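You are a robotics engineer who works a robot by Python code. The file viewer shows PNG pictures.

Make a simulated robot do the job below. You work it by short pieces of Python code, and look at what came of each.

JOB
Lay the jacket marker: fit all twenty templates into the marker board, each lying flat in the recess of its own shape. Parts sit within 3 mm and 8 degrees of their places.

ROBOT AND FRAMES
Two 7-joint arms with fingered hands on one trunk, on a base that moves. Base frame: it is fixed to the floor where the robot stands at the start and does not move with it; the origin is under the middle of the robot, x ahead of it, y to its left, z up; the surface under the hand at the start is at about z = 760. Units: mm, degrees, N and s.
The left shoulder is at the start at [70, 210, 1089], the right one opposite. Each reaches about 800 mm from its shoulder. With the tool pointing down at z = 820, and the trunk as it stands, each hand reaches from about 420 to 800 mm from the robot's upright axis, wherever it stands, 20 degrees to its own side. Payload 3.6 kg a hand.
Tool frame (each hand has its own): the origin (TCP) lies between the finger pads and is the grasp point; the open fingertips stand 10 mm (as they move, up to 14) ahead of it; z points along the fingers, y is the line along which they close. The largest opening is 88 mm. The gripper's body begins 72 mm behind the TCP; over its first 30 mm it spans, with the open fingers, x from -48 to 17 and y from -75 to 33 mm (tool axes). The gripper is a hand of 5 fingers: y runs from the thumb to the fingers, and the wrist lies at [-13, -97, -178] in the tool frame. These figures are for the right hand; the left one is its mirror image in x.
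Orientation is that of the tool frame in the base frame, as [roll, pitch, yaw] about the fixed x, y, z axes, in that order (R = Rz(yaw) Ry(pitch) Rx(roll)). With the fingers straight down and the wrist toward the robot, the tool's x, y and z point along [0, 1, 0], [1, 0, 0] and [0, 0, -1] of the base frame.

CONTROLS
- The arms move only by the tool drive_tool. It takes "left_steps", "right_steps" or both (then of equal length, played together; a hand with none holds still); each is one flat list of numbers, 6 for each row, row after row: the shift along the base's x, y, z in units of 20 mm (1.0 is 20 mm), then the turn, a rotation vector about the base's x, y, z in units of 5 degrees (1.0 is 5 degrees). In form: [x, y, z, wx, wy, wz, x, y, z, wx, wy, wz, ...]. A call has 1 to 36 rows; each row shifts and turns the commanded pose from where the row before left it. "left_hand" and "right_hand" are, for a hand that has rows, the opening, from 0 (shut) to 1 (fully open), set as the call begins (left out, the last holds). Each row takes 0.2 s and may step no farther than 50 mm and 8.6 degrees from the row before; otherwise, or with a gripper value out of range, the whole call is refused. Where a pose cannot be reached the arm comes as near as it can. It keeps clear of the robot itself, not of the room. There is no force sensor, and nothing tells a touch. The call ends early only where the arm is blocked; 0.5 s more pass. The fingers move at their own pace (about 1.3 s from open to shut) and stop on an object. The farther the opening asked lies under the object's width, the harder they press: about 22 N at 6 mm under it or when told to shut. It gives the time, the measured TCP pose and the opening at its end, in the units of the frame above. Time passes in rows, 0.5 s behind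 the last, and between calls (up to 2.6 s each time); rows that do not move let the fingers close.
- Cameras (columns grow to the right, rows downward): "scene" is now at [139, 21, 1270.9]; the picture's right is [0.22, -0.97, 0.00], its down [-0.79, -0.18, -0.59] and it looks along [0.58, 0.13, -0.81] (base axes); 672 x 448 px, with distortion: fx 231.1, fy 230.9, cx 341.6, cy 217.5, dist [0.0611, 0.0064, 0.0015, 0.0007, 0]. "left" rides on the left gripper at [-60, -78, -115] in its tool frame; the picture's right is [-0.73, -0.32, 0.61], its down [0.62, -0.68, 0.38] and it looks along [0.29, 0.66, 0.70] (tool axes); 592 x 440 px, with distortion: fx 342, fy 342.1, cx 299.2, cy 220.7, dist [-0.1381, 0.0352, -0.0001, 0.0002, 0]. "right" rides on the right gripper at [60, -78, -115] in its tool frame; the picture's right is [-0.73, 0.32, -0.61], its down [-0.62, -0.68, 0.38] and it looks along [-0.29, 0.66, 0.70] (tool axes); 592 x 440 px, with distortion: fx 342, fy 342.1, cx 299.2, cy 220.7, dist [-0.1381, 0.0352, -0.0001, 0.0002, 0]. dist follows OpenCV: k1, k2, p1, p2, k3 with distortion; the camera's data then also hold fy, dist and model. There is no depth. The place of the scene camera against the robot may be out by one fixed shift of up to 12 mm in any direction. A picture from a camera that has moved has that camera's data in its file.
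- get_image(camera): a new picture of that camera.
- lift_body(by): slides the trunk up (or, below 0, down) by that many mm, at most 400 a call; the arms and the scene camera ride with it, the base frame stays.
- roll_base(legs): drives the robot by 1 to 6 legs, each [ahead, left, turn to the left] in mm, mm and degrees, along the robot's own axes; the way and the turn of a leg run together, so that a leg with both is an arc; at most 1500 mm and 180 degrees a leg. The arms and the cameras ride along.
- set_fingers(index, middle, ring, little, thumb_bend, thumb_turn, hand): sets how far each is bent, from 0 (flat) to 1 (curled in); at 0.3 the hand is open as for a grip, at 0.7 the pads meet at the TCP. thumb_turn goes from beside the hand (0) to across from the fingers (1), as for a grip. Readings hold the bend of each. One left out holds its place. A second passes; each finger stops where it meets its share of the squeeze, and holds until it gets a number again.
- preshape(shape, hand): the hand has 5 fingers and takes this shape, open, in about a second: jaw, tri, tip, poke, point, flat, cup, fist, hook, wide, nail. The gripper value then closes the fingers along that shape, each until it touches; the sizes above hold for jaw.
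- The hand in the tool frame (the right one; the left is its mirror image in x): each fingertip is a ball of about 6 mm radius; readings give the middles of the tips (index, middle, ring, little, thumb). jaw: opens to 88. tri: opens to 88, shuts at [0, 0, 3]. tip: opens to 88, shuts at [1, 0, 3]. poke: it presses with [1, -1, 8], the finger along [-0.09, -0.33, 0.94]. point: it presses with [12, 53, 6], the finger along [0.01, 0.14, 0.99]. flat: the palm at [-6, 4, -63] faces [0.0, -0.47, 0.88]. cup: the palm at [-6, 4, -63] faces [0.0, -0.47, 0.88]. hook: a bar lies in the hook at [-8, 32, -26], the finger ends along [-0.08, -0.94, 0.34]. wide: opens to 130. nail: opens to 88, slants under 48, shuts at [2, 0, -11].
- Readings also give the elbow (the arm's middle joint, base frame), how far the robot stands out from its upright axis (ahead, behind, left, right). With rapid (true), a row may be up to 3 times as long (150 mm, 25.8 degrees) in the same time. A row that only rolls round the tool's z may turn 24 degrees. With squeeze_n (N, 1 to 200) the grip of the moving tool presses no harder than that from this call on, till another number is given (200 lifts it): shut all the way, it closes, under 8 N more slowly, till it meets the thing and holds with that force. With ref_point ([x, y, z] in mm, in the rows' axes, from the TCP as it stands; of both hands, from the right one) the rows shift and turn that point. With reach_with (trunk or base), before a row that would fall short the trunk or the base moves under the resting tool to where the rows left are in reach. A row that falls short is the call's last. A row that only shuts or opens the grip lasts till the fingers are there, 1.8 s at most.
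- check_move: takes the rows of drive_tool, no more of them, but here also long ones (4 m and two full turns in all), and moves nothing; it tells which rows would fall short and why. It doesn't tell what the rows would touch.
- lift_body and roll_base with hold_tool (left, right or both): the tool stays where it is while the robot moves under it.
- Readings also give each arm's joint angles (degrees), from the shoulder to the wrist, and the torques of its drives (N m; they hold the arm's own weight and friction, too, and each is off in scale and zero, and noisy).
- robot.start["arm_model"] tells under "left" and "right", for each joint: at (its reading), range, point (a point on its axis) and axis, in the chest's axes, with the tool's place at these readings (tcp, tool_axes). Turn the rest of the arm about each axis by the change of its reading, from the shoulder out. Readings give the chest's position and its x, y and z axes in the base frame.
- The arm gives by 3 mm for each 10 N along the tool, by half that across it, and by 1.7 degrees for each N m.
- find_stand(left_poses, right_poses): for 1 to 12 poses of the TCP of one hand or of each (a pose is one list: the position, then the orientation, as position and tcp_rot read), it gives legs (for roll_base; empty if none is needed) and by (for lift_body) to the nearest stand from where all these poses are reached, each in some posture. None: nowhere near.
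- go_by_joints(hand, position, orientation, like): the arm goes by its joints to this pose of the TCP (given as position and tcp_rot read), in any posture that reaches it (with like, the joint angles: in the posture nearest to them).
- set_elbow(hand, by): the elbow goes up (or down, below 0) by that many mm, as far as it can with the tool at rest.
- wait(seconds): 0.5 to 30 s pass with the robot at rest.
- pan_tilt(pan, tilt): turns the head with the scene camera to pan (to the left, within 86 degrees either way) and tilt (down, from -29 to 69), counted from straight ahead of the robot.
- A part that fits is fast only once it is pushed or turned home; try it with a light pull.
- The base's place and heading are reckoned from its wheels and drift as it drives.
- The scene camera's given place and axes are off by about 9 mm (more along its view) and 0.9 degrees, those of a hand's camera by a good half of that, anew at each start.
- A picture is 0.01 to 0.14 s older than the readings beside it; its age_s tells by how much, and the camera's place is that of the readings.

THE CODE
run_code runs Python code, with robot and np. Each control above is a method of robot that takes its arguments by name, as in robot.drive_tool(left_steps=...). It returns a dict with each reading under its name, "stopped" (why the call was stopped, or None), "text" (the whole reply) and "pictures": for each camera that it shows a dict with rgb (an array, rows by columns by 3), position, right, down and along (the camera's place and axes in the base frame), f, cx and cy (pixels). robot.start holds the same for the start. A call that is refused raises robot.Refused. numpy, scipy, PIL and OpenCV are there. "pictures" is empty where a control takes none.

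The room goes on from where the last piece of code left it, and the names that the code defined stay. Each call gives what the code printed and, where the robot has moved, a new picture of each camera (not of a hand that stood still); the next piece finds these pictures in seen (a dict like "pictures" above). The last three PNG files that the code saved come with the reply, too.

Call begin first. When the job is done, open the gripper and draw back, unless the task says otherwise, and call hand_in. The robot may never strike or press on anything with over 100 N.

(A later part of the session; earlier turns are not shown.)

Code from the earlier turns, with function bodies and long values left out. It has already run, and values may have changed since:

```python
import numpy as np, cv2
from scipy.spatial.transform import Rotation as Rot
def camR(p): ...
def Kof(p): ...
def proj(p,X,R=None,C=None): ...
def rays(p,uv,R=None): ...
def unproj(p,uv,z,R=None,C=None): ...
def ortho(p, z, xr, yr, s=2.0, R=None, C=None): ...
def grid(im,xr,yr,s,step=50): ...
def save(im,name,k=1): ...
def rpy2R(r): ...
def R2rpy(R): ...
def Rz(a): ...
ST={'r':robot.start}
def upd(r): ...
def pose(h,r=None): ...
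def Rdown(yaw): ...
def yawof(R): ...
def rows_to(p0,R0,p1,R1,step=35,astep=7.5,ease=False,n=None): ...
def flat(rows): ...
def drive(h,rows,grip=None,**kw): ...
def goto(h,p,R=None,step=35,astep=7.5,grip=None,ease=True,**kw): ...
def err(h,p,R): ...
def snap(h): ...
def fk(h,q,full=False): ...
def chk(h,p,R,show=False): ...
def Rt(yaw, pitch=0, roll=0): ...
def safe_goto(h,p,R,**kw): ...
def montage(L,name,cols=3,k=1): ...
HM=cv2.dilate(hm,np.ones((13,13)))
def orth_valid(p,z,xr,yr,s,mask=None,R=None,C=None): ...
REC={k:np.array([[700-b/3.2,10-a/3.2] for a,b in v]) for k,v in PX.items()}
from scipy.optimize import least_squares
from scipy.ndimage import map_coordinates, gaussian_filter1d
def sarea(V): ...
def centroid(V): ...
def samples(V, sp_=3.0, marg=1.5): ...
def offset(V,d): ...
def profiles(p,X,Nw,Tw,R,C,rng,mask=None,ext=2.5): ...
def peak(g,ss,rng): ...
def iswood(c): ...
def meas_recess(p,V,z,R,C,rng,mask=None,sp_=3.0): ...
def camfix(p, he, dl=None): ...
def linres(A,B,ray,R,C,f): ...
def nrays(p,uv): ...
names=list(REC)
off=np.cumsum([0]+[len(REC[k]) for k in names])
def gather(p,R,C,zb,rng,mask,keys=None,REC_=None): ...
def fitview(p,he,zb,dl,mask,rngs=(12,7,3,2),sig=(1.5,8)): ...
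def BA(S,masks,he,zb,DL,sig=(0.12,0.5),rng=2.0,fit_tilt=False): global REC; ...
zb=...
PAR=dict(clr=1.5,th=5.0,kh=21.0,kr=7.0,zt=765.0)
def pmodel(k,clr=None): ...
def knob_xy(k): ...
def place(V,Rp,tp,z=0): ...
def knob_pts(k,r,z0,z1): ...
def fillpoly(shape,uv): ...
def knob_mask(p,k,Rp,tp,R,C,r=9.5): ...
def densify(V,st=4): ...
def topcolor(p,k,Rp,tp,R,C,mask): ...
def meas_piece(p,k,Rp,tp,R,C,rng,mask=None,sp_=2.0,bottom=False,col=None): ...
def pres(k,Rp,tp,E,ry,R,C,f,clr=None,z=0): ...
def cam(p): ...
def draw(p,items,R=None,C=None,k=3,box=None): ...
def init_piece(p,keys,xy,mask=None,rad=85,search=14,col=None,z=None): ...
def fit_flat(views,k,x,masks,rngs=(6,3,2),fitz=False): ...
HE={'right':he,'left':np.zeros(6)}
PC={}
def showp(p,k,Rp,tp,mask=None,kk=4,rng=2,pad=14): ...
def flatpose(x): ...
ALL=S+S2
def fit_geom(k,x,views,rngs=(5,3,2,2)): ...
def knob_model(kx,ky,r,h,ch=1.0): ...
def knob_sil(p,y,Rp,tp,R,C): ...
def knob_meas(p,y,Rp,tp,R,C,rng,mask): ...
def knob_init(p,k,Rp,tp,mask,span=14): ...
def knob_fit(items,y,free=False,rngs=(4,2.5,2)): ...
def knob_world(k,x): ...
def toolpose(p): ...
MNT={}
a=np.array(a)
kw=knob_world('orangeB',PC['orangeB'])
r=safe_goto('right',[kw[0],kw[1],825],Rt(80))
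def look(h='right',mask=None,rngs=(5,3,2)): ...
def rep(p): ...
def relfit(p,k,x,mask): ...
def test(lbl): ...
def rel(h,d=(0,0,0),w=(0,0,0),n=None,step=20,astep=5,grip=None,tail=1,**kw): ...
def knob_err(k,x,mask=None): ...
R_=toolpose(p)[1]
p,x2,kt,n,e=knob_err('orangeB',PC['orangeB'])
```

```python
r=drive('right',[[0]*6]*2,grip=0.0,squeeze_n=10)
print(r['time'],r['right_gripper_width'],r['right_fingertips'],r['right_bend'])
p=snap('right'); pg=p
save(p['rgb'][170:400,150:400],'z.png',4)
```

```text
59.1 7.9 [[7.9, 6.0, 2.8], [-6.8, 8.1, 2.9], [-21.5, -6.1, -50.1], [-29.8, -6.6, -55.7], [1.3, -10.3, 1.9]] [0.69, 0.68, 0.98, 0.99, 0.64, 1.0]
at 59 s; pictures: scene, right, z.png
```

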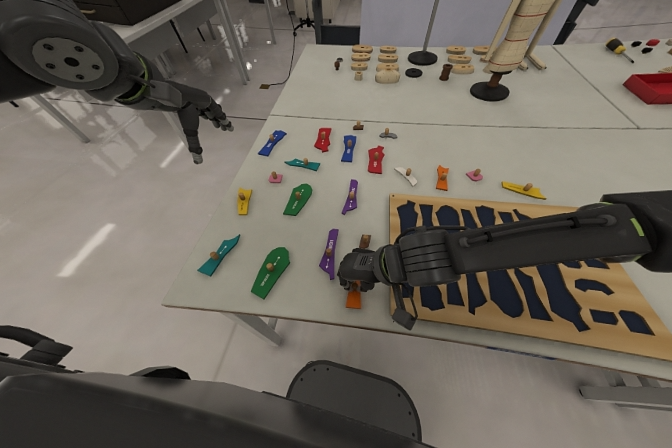

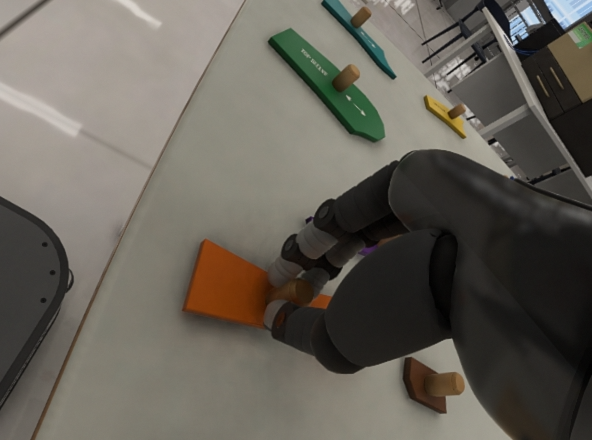

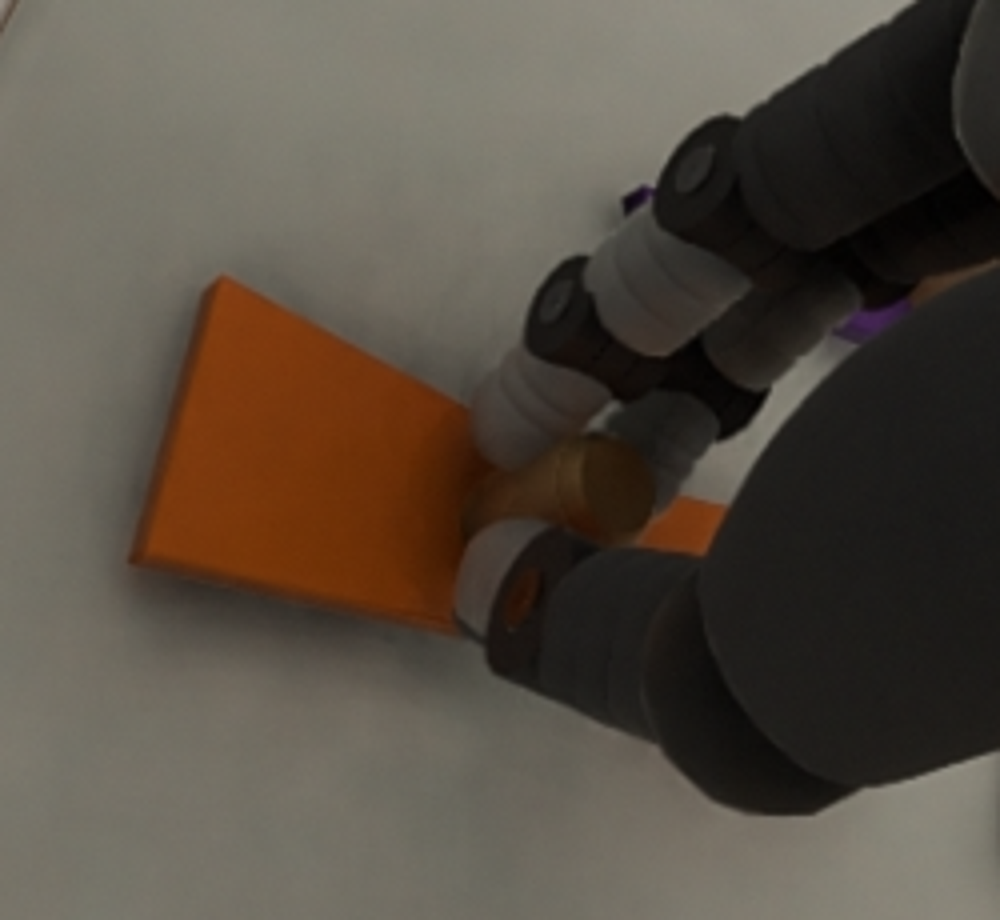

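```python
# mask of the closed hand
HC=np.zeros((440,592),np.uint8)
cv2.fillPoly(HC,[np.array([(268,272),(280,258),(281,243),(292,231),(299,222),(312,213),(316,202),(333,194),(375,165),(400,152),(425,146),(460,152),(515,176),(592,198),(592,440),(515,440),(470,395),(452,360),(440,352),(395,365),(365,368),(350,377),(328,372),(312,356),(285,345),(269,338),(262,322),(263,302),(268,290)])],1)
HC=cv2.dilate(HC,np.ones((9,9)))
def camtool(h='right'):
    Rn,Cn=MNT[h]; return camfix(dict(right=Rn[:,0],down=Rn[:,1],along=Rn[:,2],position=Cn),HE[h])
def fit_held(p,k,Rp,tp,mask,rngs=(5,3,2),sig=(2.0,3.0),verbose=False):
    # Rp,tp: piece pose in the tool frame (prior and start)
    R,C=camtool(p['cam']); kb=np.r_[knob_xy(k),10.0]; g=Rp@kb+tp
    def mk(x):
        R1=Rot.from_rotvec(np.radians(x[:3])).as_matrix()@Rp; return R1,g+x[3:]-R1@kb
    x=np.zeros(6); w=1/np.array([sig[0],sig[0],5,sig[1],sig[1],sig[1]])
    for rng in rngs:
        E,T,uv=meas_piece(p,k,*mk(x),R,C,rng,mask,sp_=1.5); ry=nrays(p,uv)
        f=lambda x: np.r_[pres(k,*mk(x),E,ry,R,C,p['f']),x*w]
        o=least_squares(f,x,loss='soft_l1',f_scale=0.3); x=o.x
    J=o.jac; sd=np.sqrt(np.diag(np.linalg.inv(J.T@J)))*0.4
    if verbose: print('held dx',x,'sd',sd,len(E),round(np.median(np.abs(o.fun)),2))
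    return mk(x)
def w2t(p,Rp,tp):
    t_,R_=toolpose(p); return R_.T@Rp,R_.T@(tp-t_)
def t2w(p,Rp,tp):
    t_,R_=toolpose(p); return R_@Rp,R_@tp+t_
def showheld(p,k,Rp,tp,mask,kk=3,extra=[]):
    Rw,tw=t2w(p,Rp,tp); R,C=cam(p); X=place(pmodel(k),Rw,tw)
    E,T,u=meas_piece(p,k,Rw,tw,R,C,2,mask)
    kp=knob_pts(k,PAR['kr'],0,PAR['kh'])@Rw.T+tw
    return draw(p,[(X,(0,255,255),'l'),(u,(255,255,0),'p'),(kp[24:],(0,255,0),'l')]+extra,k=kk,box=(60,130,460,440))
H0=w2t(pg,*flatpose(x2))
H1=fit_held(pg,'orangeB',*H0,HC,verbose=True)
rel('right',(0,0,16),step=8); rel('right',(0,0,34),step=20)
p=snap('right')
H2=fit_held(p,'orangeB',*H0,HC,verbose=True)
print(ST['r']['right_gripper_width'],ST['r']['right_fingertips'])
print('knob in tool',H2[0]@np.r_[knob_xy('orangeB'),10]+H2[1])
save(showheld(p,'orangeB',*H2,HC),'z.png')
```

```text
held dx [ 0.37 -0.77 -0.96 -0.41 -0.3  -0.56] sd [0.73 0.83 0.32 0.19 0.31 0.86] 57 0.12
held dx [-1.28  2.16  0.1   0.42 -1.04 -0.82] sd [1.21 1.18 0.47 0.24 0.36 1.2 ] 55 0.09
7.6 [[7.1, 6.0, 2.8], [-7.9, 7.8, 2.5], [-22.3, -3.7, -55.2], [-31.3, -5.2, -58.8], [1.3, -10.3, 1.9]]
knob in tool [0.7  0.57 3.84]
at 61 s; pictures: scene, right, z.png
```

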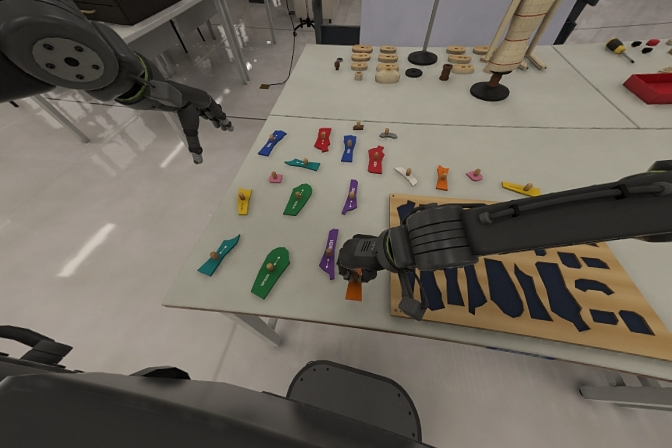

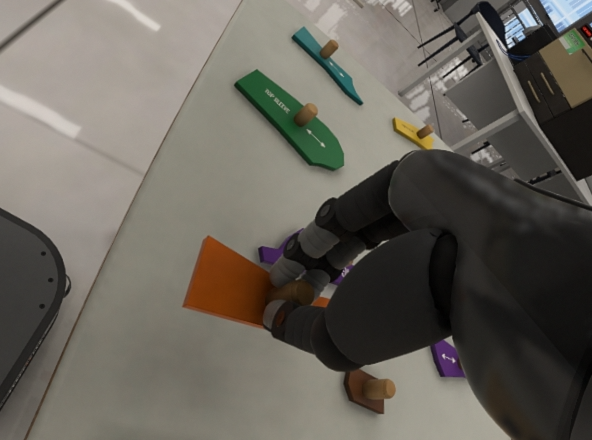

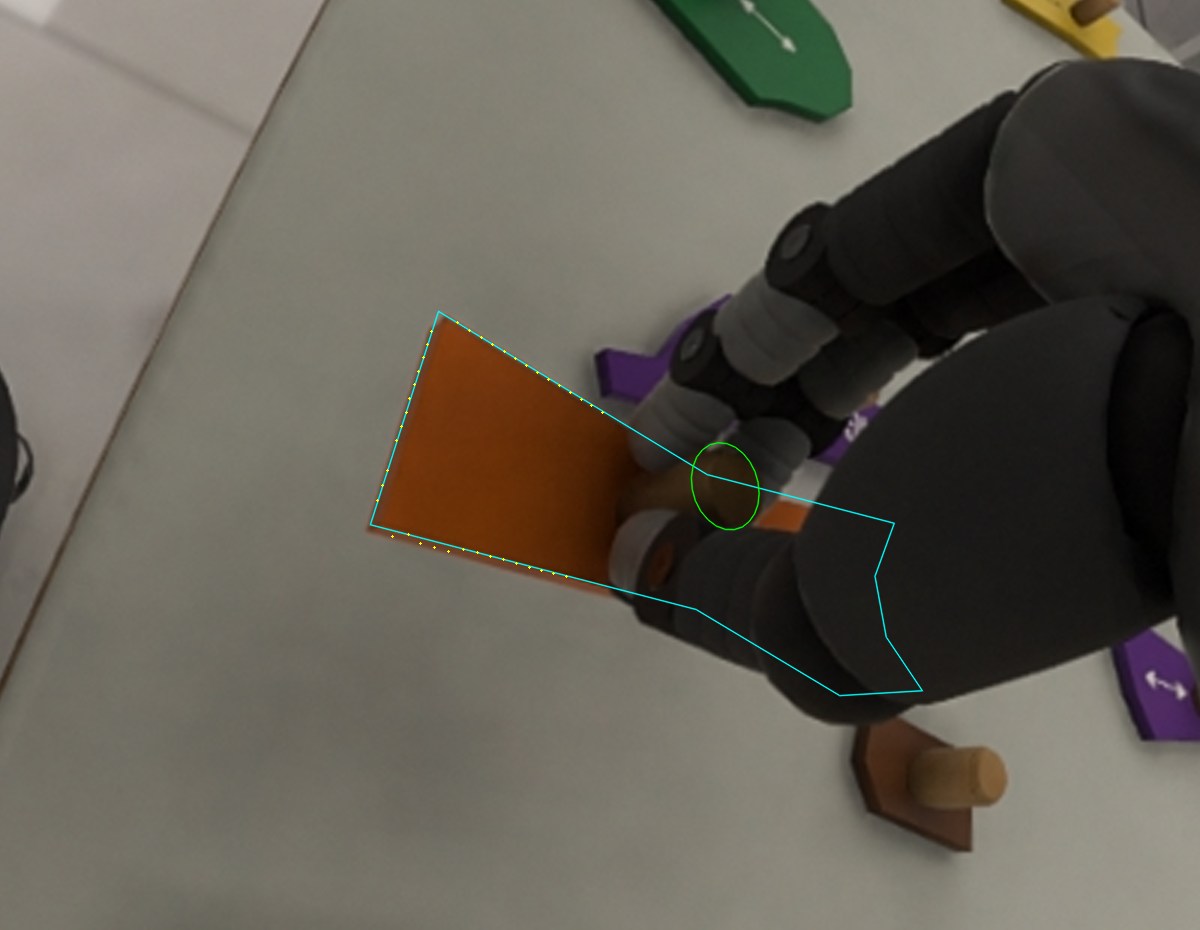

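```python
src6=r'''
def chroma(x): return x/np.maximum(x.sum(-1,keepdims=True),1)
def meas_sil(p,k,Rp,tp,R,C,rng,mask=None,sp_=1.5,inner=True):
    V=pmodel(k); E,T,N=samples(V,sp_,1.0); W=np.roll(V,-1,0)
    X=place(V[E]+(W-V)[E]*T[:,None],Rp,tp); Nw=np.c_[N,0*T]@Rp.T; Tw=np.c_[-N[:,1],N[:,0],0*T]@Rp.T
    m=knob_mask(p,k,Rp,tp,R,C,8.5)
    if mask is not None: m=m|mask
    c=topcolor(p,k,Rp,tp,R,C,mask)
    if c is None: return E[:0],np.zeros(0),np.zeros((0,2))
    cc=chroma(c); nm=k.rstrip('AB')
    face=((C-X)*Nw).sum(1)>0
    Z=np.where(face,-PAR['th'],0.)
    Xs=X+Z[:,None]*Rp[:,2]
    uv,n,ok,ss,pr,sc=profiles(p,Xs,Nw,Tw,R,C,rng,m,ext=3.0)
    # bottom edges hidden behind the plate's own top face
    top=proj(p,place(densify(V),Rp,tp),R,C).astype(np.float32)
    wall=((uv-proj(p,X,R,C))*n).sum(1)
    hid=np.array([f and cv2.pointPolygonTest(top,(float(a),float(b)),True)>-0.5*min(w,2.0) for f,(a,b),w in zip(face,uv,wall)])
    i=np.arange(len(E)); L=len(ss)
    dch=np.linalg.norm(chroma(gaussian_filter1d(pr,1.5,axis=1))-cc,axis=2)
    sh=lambda a,d: a[:,np.clip(np.arange(L)+d,0,L-1)]
    G=gaussian_filter1d(pr,1.5,axis=1,order=1)*4; mag=np.linalg.norm(G,axis=2)
    tol,jump=SILT.get(nm,(0.085,0.05))
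    val=(sh(dch,-7)<tol)&(sh(dch,7)>sh(dch,-7)+jump)&(mag>=sh(mag,1))&(mag>=sh(mag,-1))&(np.abs(ss)<rng)[None]
    scv=np.where(val,mag*np.exp(-0.5*(ss/(rng*1.0))**2),0); j=np.clip(scv.argmax(1),1,L-2)
    a,b,c_=mag[i,j-1],mag[i,j],mag[i,j+1]; den=a-2*b+c_
    s=ss[j]+0.25*np.clip(np.where(den<0,0.5*(a-c_)/np.minimum(den,-1e-9),0),-1,1)
    ok&=(scv.max(1)>0)&(b>4)&~hid&(sc>0.3)
    Eo,Zo,U=[E[ok]],[Z[ok]],[(uv+s[:,None]*n)[ok]]
    if inner and rng<=2.5:
        r2=1.3
        uv,n,ok,ss,pr,sc=profiles(p,X,Nw,Tw,R,C,r2,m,ext=2.0); L=len(ss)
        dch=np.linalg.norm(chroma(pr)-cc,axis=2)
        g=-gaussian_filter1d(pr.sum(2),1.5,axis=1,order=1)*4
        s,b,good,j=peak(g,ss,r2)
        ok&=good&(wall>3.3)&(b>0.09*c.sum())&(dch[i,np.clip(j+5,0,L-1)]<tol)&(dch[i,np.clip(j-7,0,L-1)]<tol)
        Eo.append(E[ok]);Zo.append(0*Z[ok]);U.append((uv+s[:,None]*n)[ok])
    return np.concatenate(Eo),np.concatenate(Zo),np.vstack(U)
SILT=dict(white=(0.035,0.025),grey=(0.04,0.03),brown=(0.06,0.03),yellow=(0.07,0.04),pink=(0.06,0.04))
def sres(k,Rp,tp,E,Z,ry,R,C,f):
    V=place(pmodel(k),Rp,tp); dz=Z[:,None]*Rp[:,2]
    return linres(V[E]+dz,V[(E+1)%len(V)]+dz,ry,R,C,f)
def fit6(p,k,Rp,tp,R,C,mask,rngs=(5,3,2,2),sig=(2.0,3.0,3.0),verbose=False,start=None):
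    kb=np.r_[knob_xy(k),10.0]; g=Rp@kb+tp
    def mk(x):
        R1=Rot.from_rotvec(np.radians(x[:3])).as_matrix()@Rp; return R1,g+x[3:]-R1@kb
    x=np.zeros(6) if start is None else np.array(start,float); w=1/np.array([sig[0],sig[0],10,sig[1],sig[1],sig[2]])
    for rng in rngs:
        E,Z,uv=meas_sil(p,k,*mk(x),R,C,rng,mask); ry=nrays(p,uv)
        def f(x):
            r=sres(k,*mk(x),E,Z,ry,R,C,p['f'])/0.3; r=np.sign(r)*np.sqrt(2*(np.sqrt(1+r*r)-1))*0.3
            return np.r_[r*1.5,x*w]
        o=least_squares(f,x); x=o.x
    J=o.jac; sd=np.sqrt(np.diag(np.linalg.inv(J.T@J)))
    r=sres(k,*mk(x),E,Z,ry,R,C,p['f'])
    INFO.update(x=x,sd=sd,n=len(E),ne=len(set(E)),e=float(np.mean(np.minimum(np.abs(r),2))) if len(r) else 9)
    if verbose: print('  fit dx',x,'sd',sd,len(E),round(INFO['e'],2))
    return mk(x)
INFO={}
def fit_held(p,k,Rp,tp,mask,**kw): return fit6(p,k,Rp,tp,*camtool(p['cam']),mask,**kw)
def showw(p,k,Rw,tw,mask,kk=3,extra=[],box=(60,130,460,440)):
    R,C=cam(p); X=place(pmodel(k),Rw,tw)
    E,Z,u=meas_sil(p,k,Rw,tw,R,C,2,mask)
    kp=knob_pts(k,PAR['kr'],0,PAR['kh'])@Rw.T+tw
    return draw(p,extra+[(X,(0,255,255),'l'),(u[Z==0],(255,255,0),'p'),(u[Z<0],(255,0,255),'p'),(kp[24:],(0,255,0),'l')],k=kk,box=box)
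def showheld(p,k,Rp,tp,mask,**kw): return showw(p,k,*t2w(p,Rp,tp),mask,**kw)
'''
open('sil.py','w').write(src6); exec(src6)
H1=fit_held(pg,'orangeB',*H0,HC,verbose=True)
H2=fit_held(p,'orangeB',*H0,HC,verbose=True)
print('knob in tool',H2[0]@np.r_[knob_xy('orangeB'),10]+H2[1])
save(showheld(p,'orangeB',*H2,HC,kk=5,box=(160,210,360,360)),'z.png')
```

```text
fit dx [ 2.3  -2.28 -0.37 -2.27  3.45  4.18] sd [1.33 1.24 0.46 0.35 0.33 1.16] 62 0.19
  fit dx [ 1.75  0.19  0.68 -2.67  3.62  4.51] sd [1.22 1.31 0.44 0.32 0.3  1.11] 61 0.14
knob in tool [-2.39  5.23  9.17]
at 61 s; pictures: z.png
```

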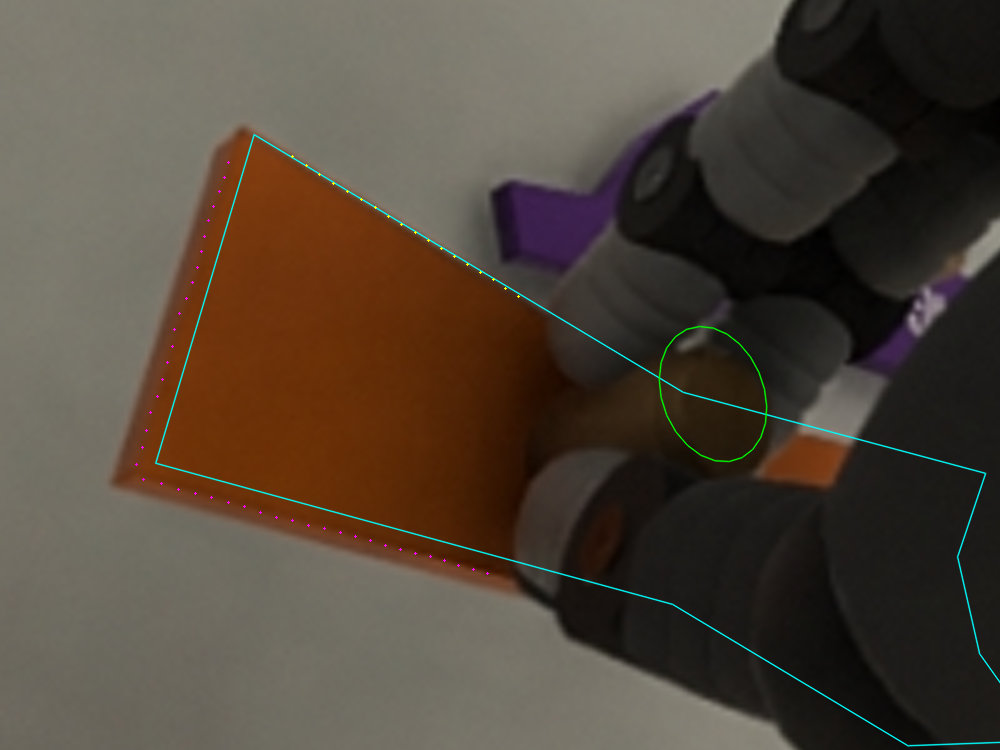

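```python
print(p['rgb'][295:322,215]); print(p['rgb'][270,190:205])
src6=src6.replace("dch=np.linalg.norm(chroma(gaussian_filter1d(pr,1.5,axis=1))-cc,axis=2)","dch=segd(chroma(gaussian_filter1d(pr,1.5,axis=1)),cc,np.where(face,0.5,0.1)[:,None])")
src6=src6.replace("dch=np.linalg.norm(chroma(pr)-cc,axis=2)","dch=segd(chroma(pr),cc,0.5)")
src6=src6.replace("g=-gaussian_filter1d(pr.sum(2),1.5,axis=1,order=1)*4","g=np.linalg.norm(gaussian_filter1d(pr,1.5,axis=1,order=1),axis=2)*4")
src6=src6.replace("(b>0.09*c.sum())","(b>0.05*c.sum())")
src6+=r'''
def segd(ch,cc,tmax):
    d=np.array([0.345,0.34,0.315])-cc
    t=np.clip(((ch-cc)@d)/max(d@d,1e-6),0,tmax)
    return np.linalg.norm(ch-cc-t[...,None]*d,axis=-1)
'''
open('sil.py','w').write(src6); exec(src6)
H1=fit_held(pg,'orangeB',*H0,HC,verbose=True)
H2=fit_held(p,'orangeB',*H0,HC,verbose=True)
print('knob in tool',H2[0]@np.r_[knob_xy('orangeB'),10]+H2[1])
save(showheld(p,'orangeB',*H2,HC,kk=5,box=(160,210,360,360)),'z.png')
```

```text
[[106  48   6]
 [107  48   6]
 [107  49   6]
 [107  48   5]
 [108  49   6]
 [107  48   6]
 [109  49   7]
 [108  48   6]
 [109  49   7]
 [107  48   5]
 [109  49   6]
 [109  49   6]
 [110  50   7]
 [109  49   7]
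 [109  49   8]
 [110  50   9]
 [107  48  10]
 [105  49  13]
 [108  55  24]
 [111  63  38]
 [105  68  47]
 [118  95  78]
 [120 108  95]
 [114 109  97]
 [112 109  97]
 [111 108  97]
 [110 107  96]]
[[122 118 107]
 [123 118 106]
 [126 115 102]
 [115  93  77]
 [100  67  49]
 [103  62  40]
 [107  59  32]
 [109  54  20]
 [112  53  14]
 [112  52  12]
 [112  53  12]
 [111  52  13]
 [112  52  13]
 [112  52  12]
 [113  53  13]]
  fit dx [ 0.35 -0.79 -1.2  -0.5   0.28  0.25] sd [1.26 0.99 0.38 0.27 0.24 0.93] 75 0.17
  fit dx [ 1.03  0.32  0.87 -0.5  -0.36 -1.14] sd [1.07 0.91 0.33 0.23 0.23 0.88] 83 0.14
knob in tool [-0.22  1.25  3.52]
at 61 s; pictures: z.png
```

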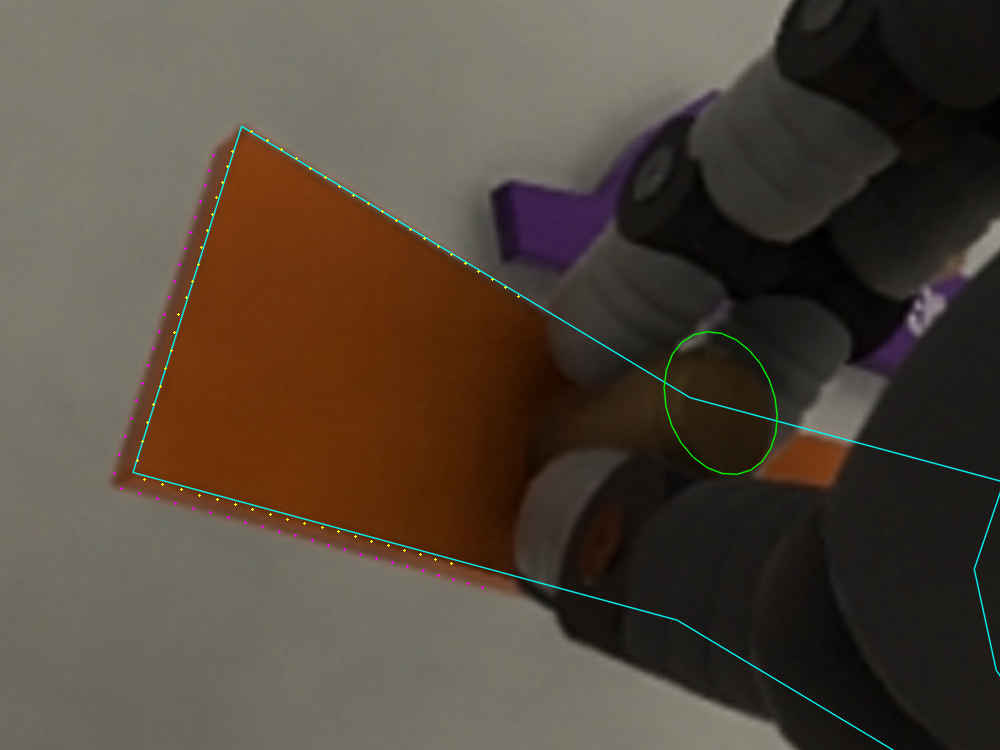

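```python
src6=src6.replace("np.where(face,0.5,0.1)[:,None])","np.where(face,0.68,0.1)[:,None]); raw=np.linalg.norm(chroma(gaussian_filter1d(pr,1.5,axis=1))-cc,axis=2)")
src6=src6.replace("(sh(dch,7)>sh(dch,-7)+jump)","(sh(dch,7)>sh(dch,-7)+0.4*jump)&(sh(raw,7)>sh(raw,-7)+jump)")
open('sil.py','w').write(src6); exec(src6)
H2=fit_held(p,'orangeB',*H0,HC,verbose=True)
PLACED={}
def piece_mask(p,k,Rw,tw,R,C,grow=1.0):
    V=densify(offset(pmodel(k),grow))
    m=fillpoly(p['rgb'].shape,proj(p,place(V,Rw,tw),R,C))|fillpoly(p['rgb'].shape,proj(p,place(V,Rw,tw,-PAR['th']),R,C))
    return m|knob_mask(p,k,Rw,tw,R,C,8)
def home(k,gap=-4.0): return np.eye(3),np.r_[centroid(REC[k]),zb+PAR['th']+gap]
def boardfit(p,mask,rngs=(5,3,2),sig=(0.3,1.5),dl=None):
    m=mask.copy(); dl=np.zeros(6) if dl is None else dl
    R,C=camfix(p,HE[p['cam']],dl)
    for k in PLACED:
        if (proj(p,home(k)[1],R,C)>-500).all(): m|=knob_mask(p,k,*home(k),R,C,10)
    Vall=np.c_[np.vstack([REC[k] for k in names]),np.full(off[-1],zb)]
    keys=[k for k in names if k not in PLACED]
    for rng in rngs:
        I,J,ry=gather(p,*camfix(p,HE[p['cam']],dl),zb,rng,m,keys)
        f=lambda d: np.r_[linres(Vall[I],Vall[J],ry,*camfix(p,HE[p['cam']],d),p['f']),d[:3]/sig[0],d[3:]/sig[1]]
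        o=least_squares(f,dl,loss='soft_l1',f_scale=0.3); dl=o.x
    p['dl']=dl;p['n']=len(I);p['e']=float(np.median(np.abs(o.fun))); return p
def observe(k,H,verbose=True,Hprior=None):
    p=snap('right'); Rc,Cc=camtool()
    H=fit_held(p,k,*H,HC,verbose=verbose,rngs=(4,2.5,2))
    m=HC|cv2.dilate(piece_mask(p,k,*H,Rc,Cc),np.ones((7,7)))
    boardfit(p,m)
    Rw,tw=t2w(p,*H); kb=np.r_[knob_xy(k),-PAR['th']]
    e=Rw@kb+tw-np.r_[centroid(REC[k])+knob_xy(k),zb]; w=np.degrees(Rot.from_matrix(Rw).as_rotvec())
    if verbose: print('obs err xy,gap',e,'rot',w,'board n',p['n'],round(p['e'],2),'dl',p['dl'])
    return p,H,e,w
def show_obs(p,k,H,name='z.png',kk=3,box=(60,130,460,440)):
    ex=[(np.c_[densify(REC[j],3),np.full(len(densify(REC[j],3)),zb)],(255,60,60) if j==k else (120,120,255),'l') for j in names if np.linalg.norm(centroid(REC[j])-centroid(REC[k]))<70]
    save(showheld(p,k,*H,HC,kk=kk,extra=ex,box=box),name)
def tool_for(k,H,gap):
    Rp,tp=home(k,gap); R=Rp@H[0].T; return tp-R@H[1],R
k='orangeB'; H=H2
tp,tR=tool_for(k,H,45); print(tp,R2rpy(tR))
r=safe_goto('right',tp,tR,step=25)
tp,tR=tool_for(k,H,12); r=goto('right',tp,tR,step=12)
p,H,e,w=observe(k,H); show_obs(p,k,H)
```

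```text
fit dx [ 1.03  0.32  0.87 -0.5  -0.36 -1.14] sd [1.07 0.91 0.33 0.23 0.23 0.88] 83 0.14
[ 367.49 -149.56  834.51] [179.06   0.42 171.29]
  fit dx [ 1.84  0.44 -1.68 -0.36 -0.34 -0.77] sd [0.74 0.84 0.31 0.21 0.29 0.87] 81 0.2
obs err xy,gap [ 0.4  -1.75 12.06] rot [-2.11  0.66  2.  ] board n 222 0.08 dl [ 0.01 -0.01  0.11 -0.4  -0.27  0.03]
at 66 s; pictures: scene, right, z.png
```

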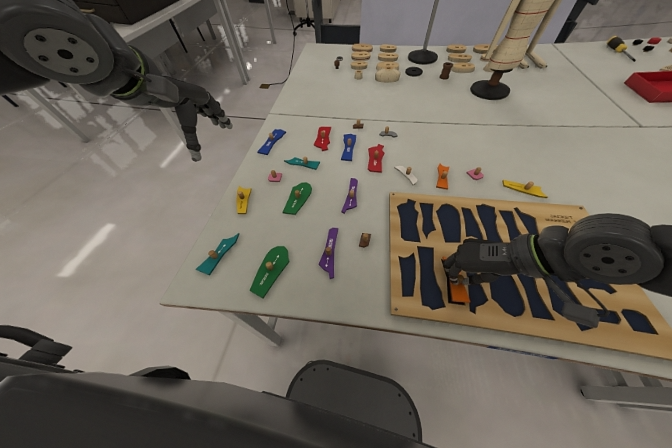

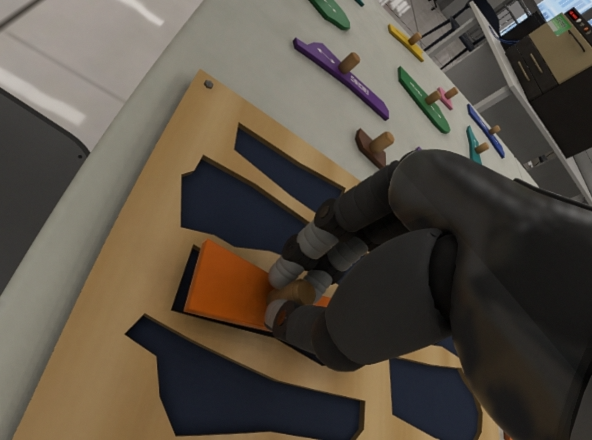

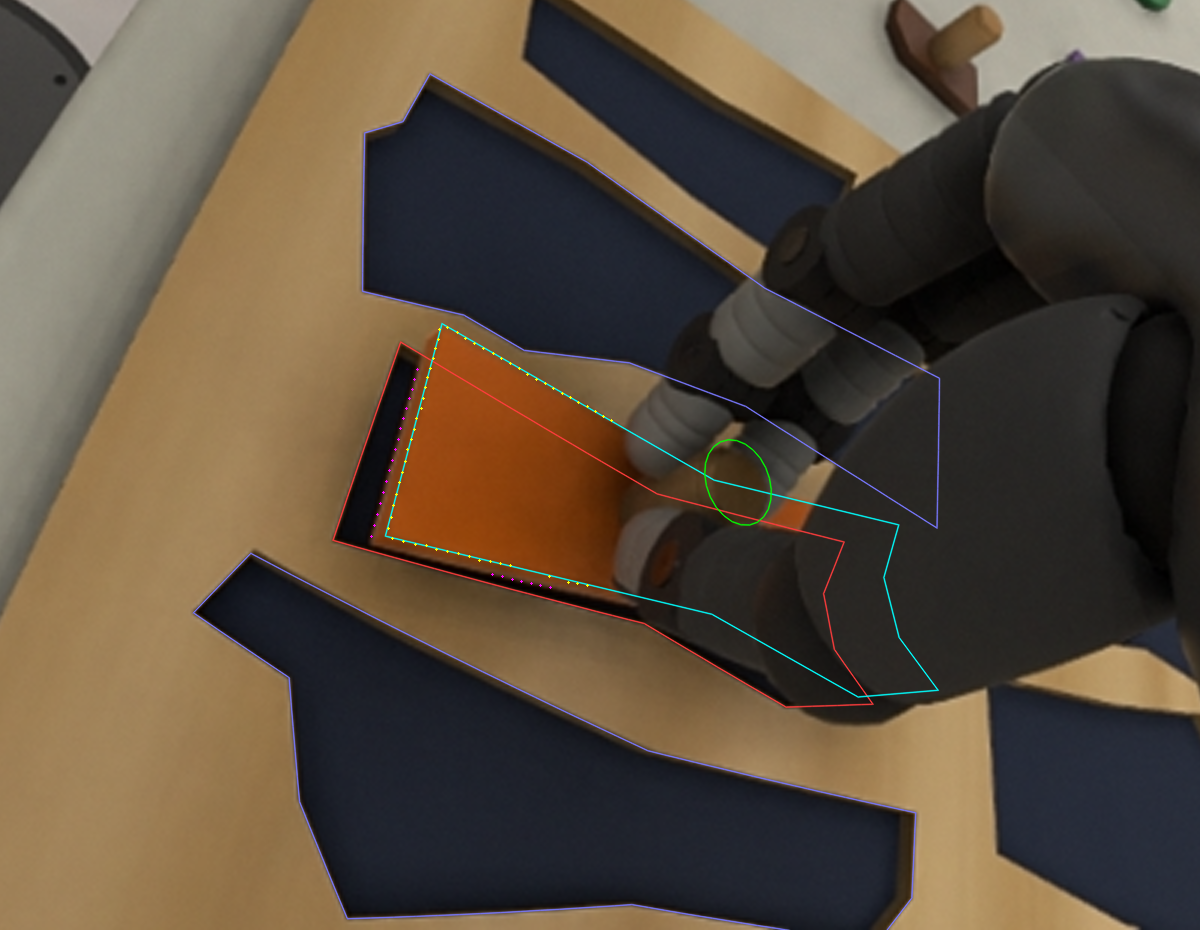

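```python
def fingers(): 
    r=ST['r']; print('  w',r['right_gripper_width'],r['right_fingertips'][0],r['right_fingertips'][1],r['right_fingertips'][4],'t',r['time'])
fingers()
for i in range(2):
    upd(robot.wait(seconds=1.5)); p,H,e,w=observe(k,H); fingers()
def correct(p,k,H,e,w,gap,gt=0.6,gain=1.0,step=4,tail=1):
    # turn about the knob's foot, then shift
    t_,R_=toolpose(p); Rw,tw=t2w(p,*H); foot=Rw@np.r_[knob_xy(k),-PAR['th']]+tw
    ww=-np.array([w[0]*gt,w[1]*gt,w[2]*gain]); dR=Rot.from_rotvec(np.radians(ww)).as_matrix()
    d=np.r_[-e[:2]*gain,gap-e[2]]+(dR@(t_-foot)-(t_-foot))
    return rel('right',d,ww,step=step,astep=2,tail=tail)
correct(p,k,H,e,w,4.0)
p,H,e,w=observe(k,H); fingers(); show_obs(p,k,H)
```

```text
w 7.6 [6.8, 5.4, 3.3] [-9.5, 7.1, 3.2] [-0.1, -10.2, 1.6] t 65.6
  fit dx [ 1.26  0.66 -1.82 -0.33  0.18  0.26] sd [0.74 0.87 0.29 0.22 0.29 0.89] 79 0.3
obs err xy,gap [ 0.61 -1.93 11.92] rot [-3.28  1.47  3.82] board n 227 0.08 dl [-0.   -0.01  0.1  -0.37 -0.24  0.13]
  w 7.8 [6.8, 5.4, 3.3] [-8.9, 7.5, 4.0] [-0.7, -10.8, 1.2] t 67.1
  fit dx [ 0.52  0.29 -0.71 -0.06 -0.08 -0.06] sd [0.8  0.92 0.31 0.24 0.35 1.02] 76 0.34
obs err xy,gap [ 0.57 -2.14 11.99] rot [-3.76  1.82  4.53] board n 222 0.08 dl [ 0.   -0.02  0.11 -0.39 -0.24  0.12]
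  w 7.8 [6.8, 5.4, 3.3] [-8.9, 7.5, 4.0] [-0.8, -11.0, 1.0] t 68.6
  fit dx [-2.47 -1.02 -3.64  0.54 -0.46  0.45] sd [1.02 1.05 0.33 0.22 0.2  0.73] 70 0.21
obs err xy,gap [-1.39  1.37  2.49] rot [ 0.77 -0.62  3.67] board n 206 0.08 dl [ 0.01 -0.02  0.06 -0.39 -1.07 -1.37]
  w 7.0 [6.8, 5.4, 3.3] [-6.5, 8.2, 2.9] [-0.2, -10.7, 1.9] t 69.9
at 70 s; pictures: scene, right, z.png
```

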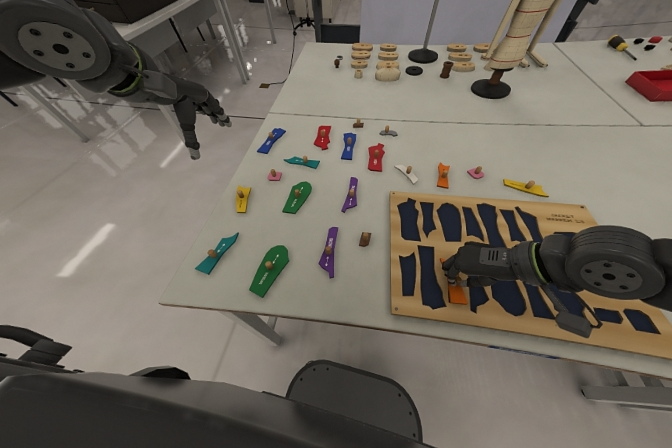

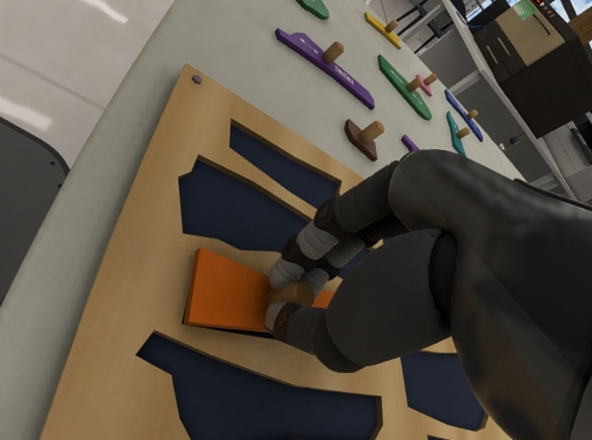

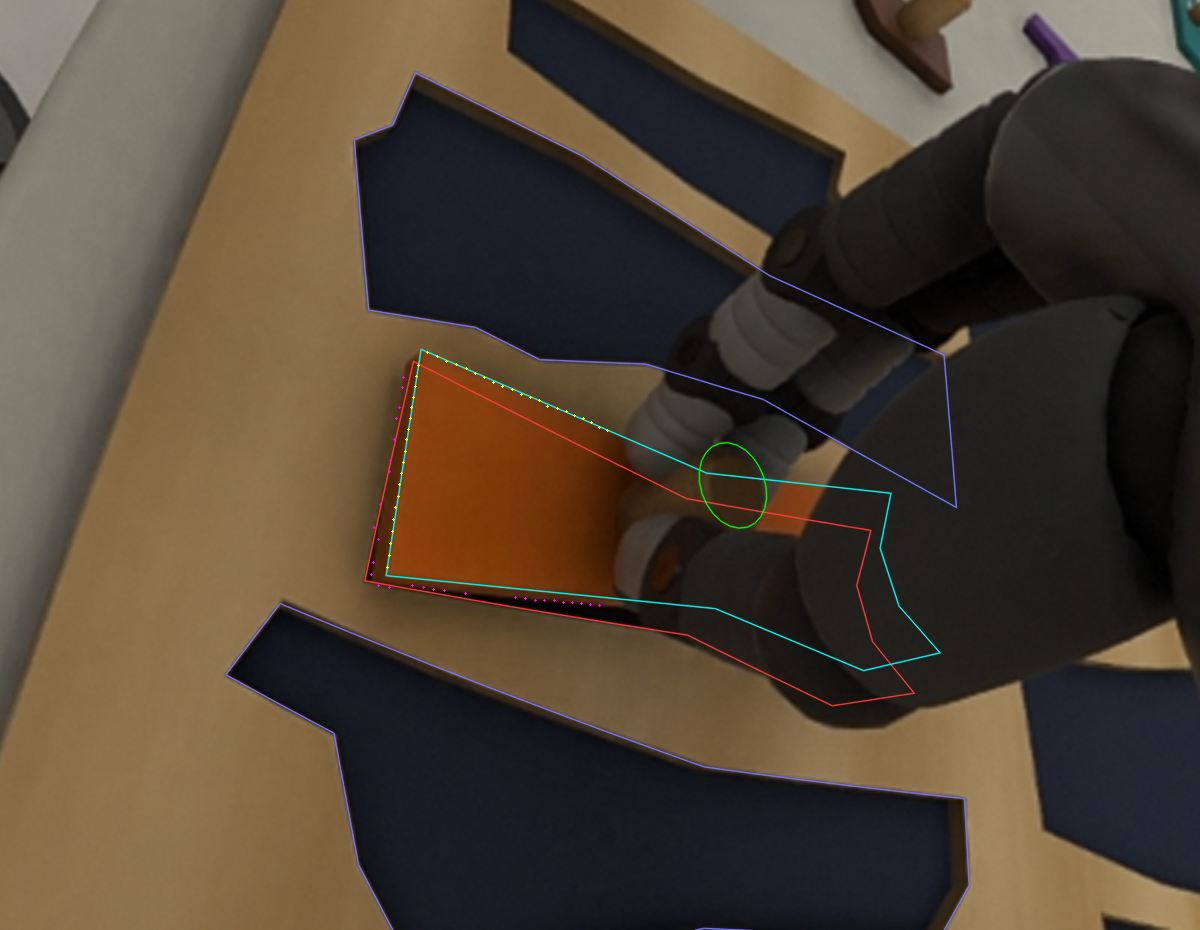

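```python
def inhand(lbl):
    global H
    p=snap('right'); H=fit_held(p,k,*H,HC,rngs=(7,4,2.5,2))
    w=np.degrees(Rot.from_matrix(H[0]@H0[0].T).as_rotvec())
    r=ST['r']; print(lbl,w,H[0]@np.r_[knob_xy(k),10]+H[1],INFO['n'],round(INFO['e'],2),'|',r['right_gripper_width'],r['right_fingertips'][0],r['right_fingertips'][1],r['right_fingertips'][4],r['time'])
    return p
rel('right',(0,0,12),step=6); inhand('up')
for i in range(4): upd(robot.wait(seconds=0.5)); inhand('wait')
rel('right',w=(0,0,-4),astep=2); inhand('-4')
rel('right',w=(0,0,4),astep=2); inhand('+4')
drive('right',[[0]*6]*2,grip=0.0,squeeze_n=20); inhand('sq20')
for i in range(4): upd(robot.wait(seconds=0.5)); inhand('wait')
rel('right',w=(0,0,-4),astep=2); inhand('-4')
rel('right',w=(0,0,4),astep=2); p=inhand('+4')
```

```text
up [ 2.07  1.26 -7.  ] [-0.25  0.51  3.52] 77 0.16 | 6.0 [6.8, 5.4, 3.3] [-6.5, 8.2, 2.9] [-0.2, -10.7, 1.9] 70.8
wait [ 2.38  1.87 -5.59] [-0.34  0.73  4.19] 78 0.17 | 6.8 [6.8, 5.4, 3.3] [-6.5, 8.2, 2.9] [0.8, -11.5, 2.2] 71.3
wait [ 2.6   1.95 -5.61] [-0.3   0.74  4.18] 80 0.2 | 6.8 [6.8, 5.4, 3.3] [-6.5, 8.2, 2.9] [0.8, -11.5, 2.2] 71.8
wait [ 2.6   2.03 -5.63] [-0.32  0.77  4.27] 79 0.18 | 6.8 [6.8, 5.4, 3.3] [-6.5, 8.2, 2.9] [0.8, -11.5, 2.2] 72.3
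wait [ 2.48  2.13 -5.65] [-0.35  0.77  4.34] 78 0.19 | 6.8 [6.8, 5.4, 3.3] [-6.5, 8.2, 2.9] [0.8, -11.5, 2.2] 72.8
-4 [ 2.75  0.85 -2.21] [-0.05  0.51  3.98] 88 0.17 | 6.8 [6.8, 5.4, 3.3] [-7.3, 6.7, 3.2] [0.8, -11.5, 2.2] 73.7
+4 [ 3.7   0.26 -1.87] [0.15 0.42 3.35] 93 0.2 | 6.8 [6.8, 5.4, 3.3] [-7.3, 6.7, 3.2] [0.8, -11.5, 2.2] 74.7
sq20 [5.45 1.64 5.78] [-0.44  1.72  3.44] 83 0.17 | 6.4 [8.0, 5.0, 2.9] [-7.9, 8.0, 2.7] [1.3, -8.9, 1.9] 75.7
wait [5.69 2.72 3.87] [0.11 1.26 2.92] 91 0.18 | 6.4 [5.9, 5.1, 2.3] [-5.6, 8.1, 2.8] [1.9, -9.8, 1.2] 76.2
wait [5.44 2.66 3.6 ] [-0.13  0.77  3.  ] 89 0.16 | 5.9 [5.9, 5.1, 2.3] [-5.6, 8.1, 2.8] [2.1, -9.8, 1.3] 76.7
wait [ 5.15  0.94 11.71] [-1.43  1.94  3.46] 73 0.13 | 5.8 [8.3, 4.8, 2.0] [-9.8, 7.3, 3.4] [1.6, -7.6, 1.7] 77.2
wait [12.69  1.92  7.09] [-2.19  8.49  8.12] 64 0.19 | 3.5 [5.7, -0.5, 2.3] [-8.2, 13.3, 5.2] [0.8, -3.0, 0.7] 77.7
-4 [10.77  2.71 10.01] [-1.81 10.54  6.06] 14 0.59 | 2.7 [4.9, 1.3, 2.3] [-12.7, 8.0, 4.5] [1.0, -3.4, -0.3] 79.0
+4 [13.25  4.04  0.93] [ 1.51 11.4   5.85] 31 0.48 | 0.0 [6.6, -2.2, 1.2] [-6.3, 11.2, 6.3] [-0.4, -2.3, 0.3] 80.3
at 80 s; pictures: scene, right
```

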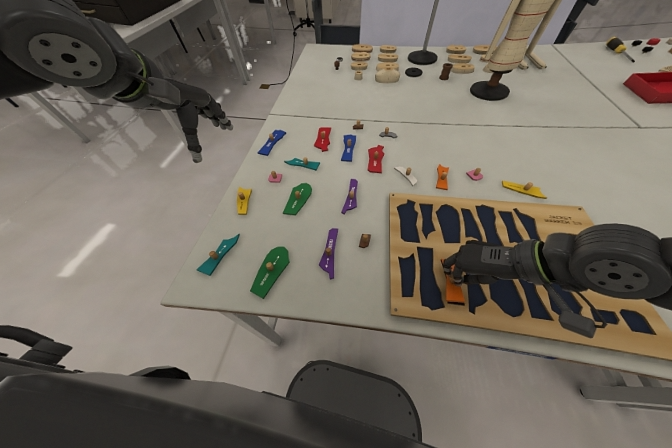

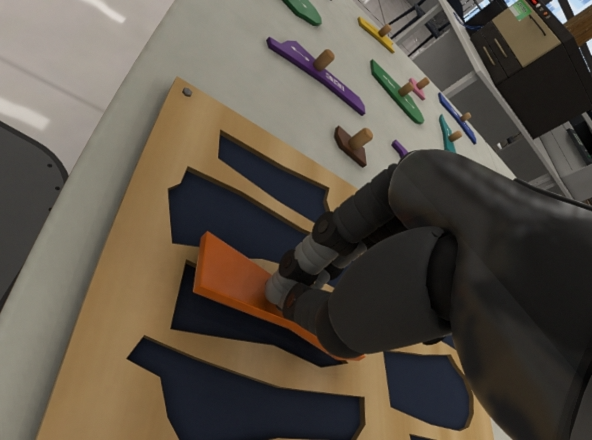

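```python
p=snap('right'); ps=snap('scene')
montage([cv2.resize(p['rgb'][190:400,160:400],None,fx=4,fy=4,interpolation=cv2.INTER_CUBIC),cv2.resize(ps['rgb'][230:335,405:525],None,fx=8,fy=8,interpolation=cv2.INTER_CUBIC)],'z.png',2)
print(ST['r']['right_fingertips'],ST['r']['right_bend'],pose('right')[0])
```

```text
[[6.6, -2.2, 1.2], [-6.3, 11.2, 6.3], [-22.3, -3.7, -55.2], [-31.3, -5.2, -58.8], [-0.4, -2.3, 0.3]] [0.72, 0.62, 1.0, 1.0, 0.71, 1.0] [ 364.6 -148.6  804.7]
at 80 s; pictures: z.png
```

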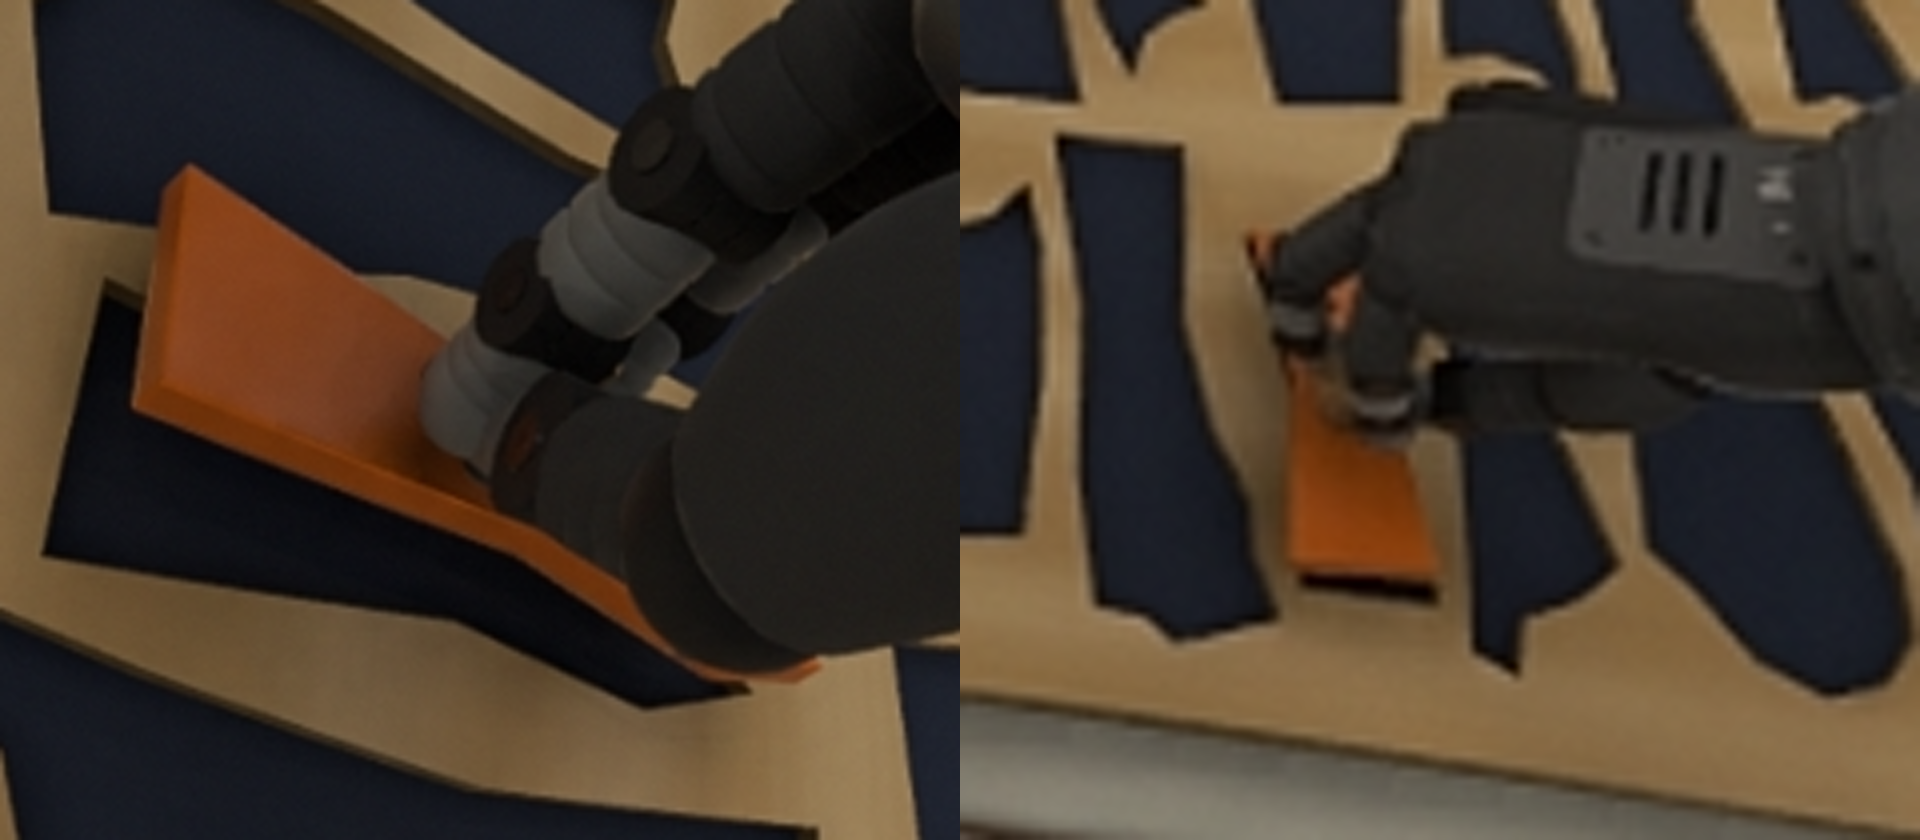

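```python
V=pmodel('orangeB'); print(V)
Rc,Cc=camtool()
uvs=np.array([[190,165],[160,385],[520,528],[818,662]])/4+[160,190]-0.4
best=None
kb=np.r_[knob_xy(k),10.0]; g=H0[0]@kb+H0[1]
def mk(x):
    R1=Rot.from_rotvec(np.radians(x[:3])).as_matrix()@H0[0]; return R1,g+x[3:]-R1@kb
f=lambda x: np.r_[(proj(p,place(V[[0,1,2,4]],*mk(x)),Rc,Cc)-uvs).ravel(),x[3:]/3]
o=least_squares(f,np.r_[20,0,0,0,0,0.]); print(o.x,o.fun)
Ht=fit_held(p,k,*mk(o.x),HC,rngs=(5,3,2),sig=(8,3,3),verbose=True)
print(np.degrees(Rot.from_matrix(Ht[0]@H0[0].T).as_rotvec()),Ht[0]@kb+Ht[1])
boardfit(p,HC|cv2.dilate(piece_mask(p,k,*Ht,Rc,Cc),np.ones((7,7))))
Rw,tw=t2w(p,*Ht); print(place(V,Rw,tw,-4.8))
show_obs(p,k,Ht)
```

```text
[[-49.45  11.62]
 [-46.12 -19.66]
 [  5.45 -10.07]
 [ 37.8  -12.64]
 [ 57.63  -5.41]
 [ 46.59   0.63]
 [ 41.58  10.05]
 [ 44.49  21.69]
 [  1.31  11.  ]]
[19.72  0.28  1.67 -0.39  9.03  6.03] [ 0.06  0.   -2.26 -0.49  4.26  1.02 -1.9  -0.25 -0.13  3.01  2.01]
  fit dx [ 1.59  2.32 -0.75  0.48 -1.14 -2.15] sd [1.06 1.16 0.36 0.36 0.83 2.  ] 68 0.19
[21.35  2.43  0.54] [0.37 9.5  8.53]
[[ 326.48 -128.    781.42]
 [ 327.97 -158.04  790.61]
 [ 379.77 -153.28  783.81]
 [ 411.76 -158.46  782.13]
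 [ 431.88 -153.26  778.45]
 [ 421.26 -146.58  777.46]
 [ 416.84 -137.19  775.  ]
 [ 420.4  -126.36  771.26]
 [ 376.87 -132.88  777.76]]
at 80 s; pictures: z.png
```

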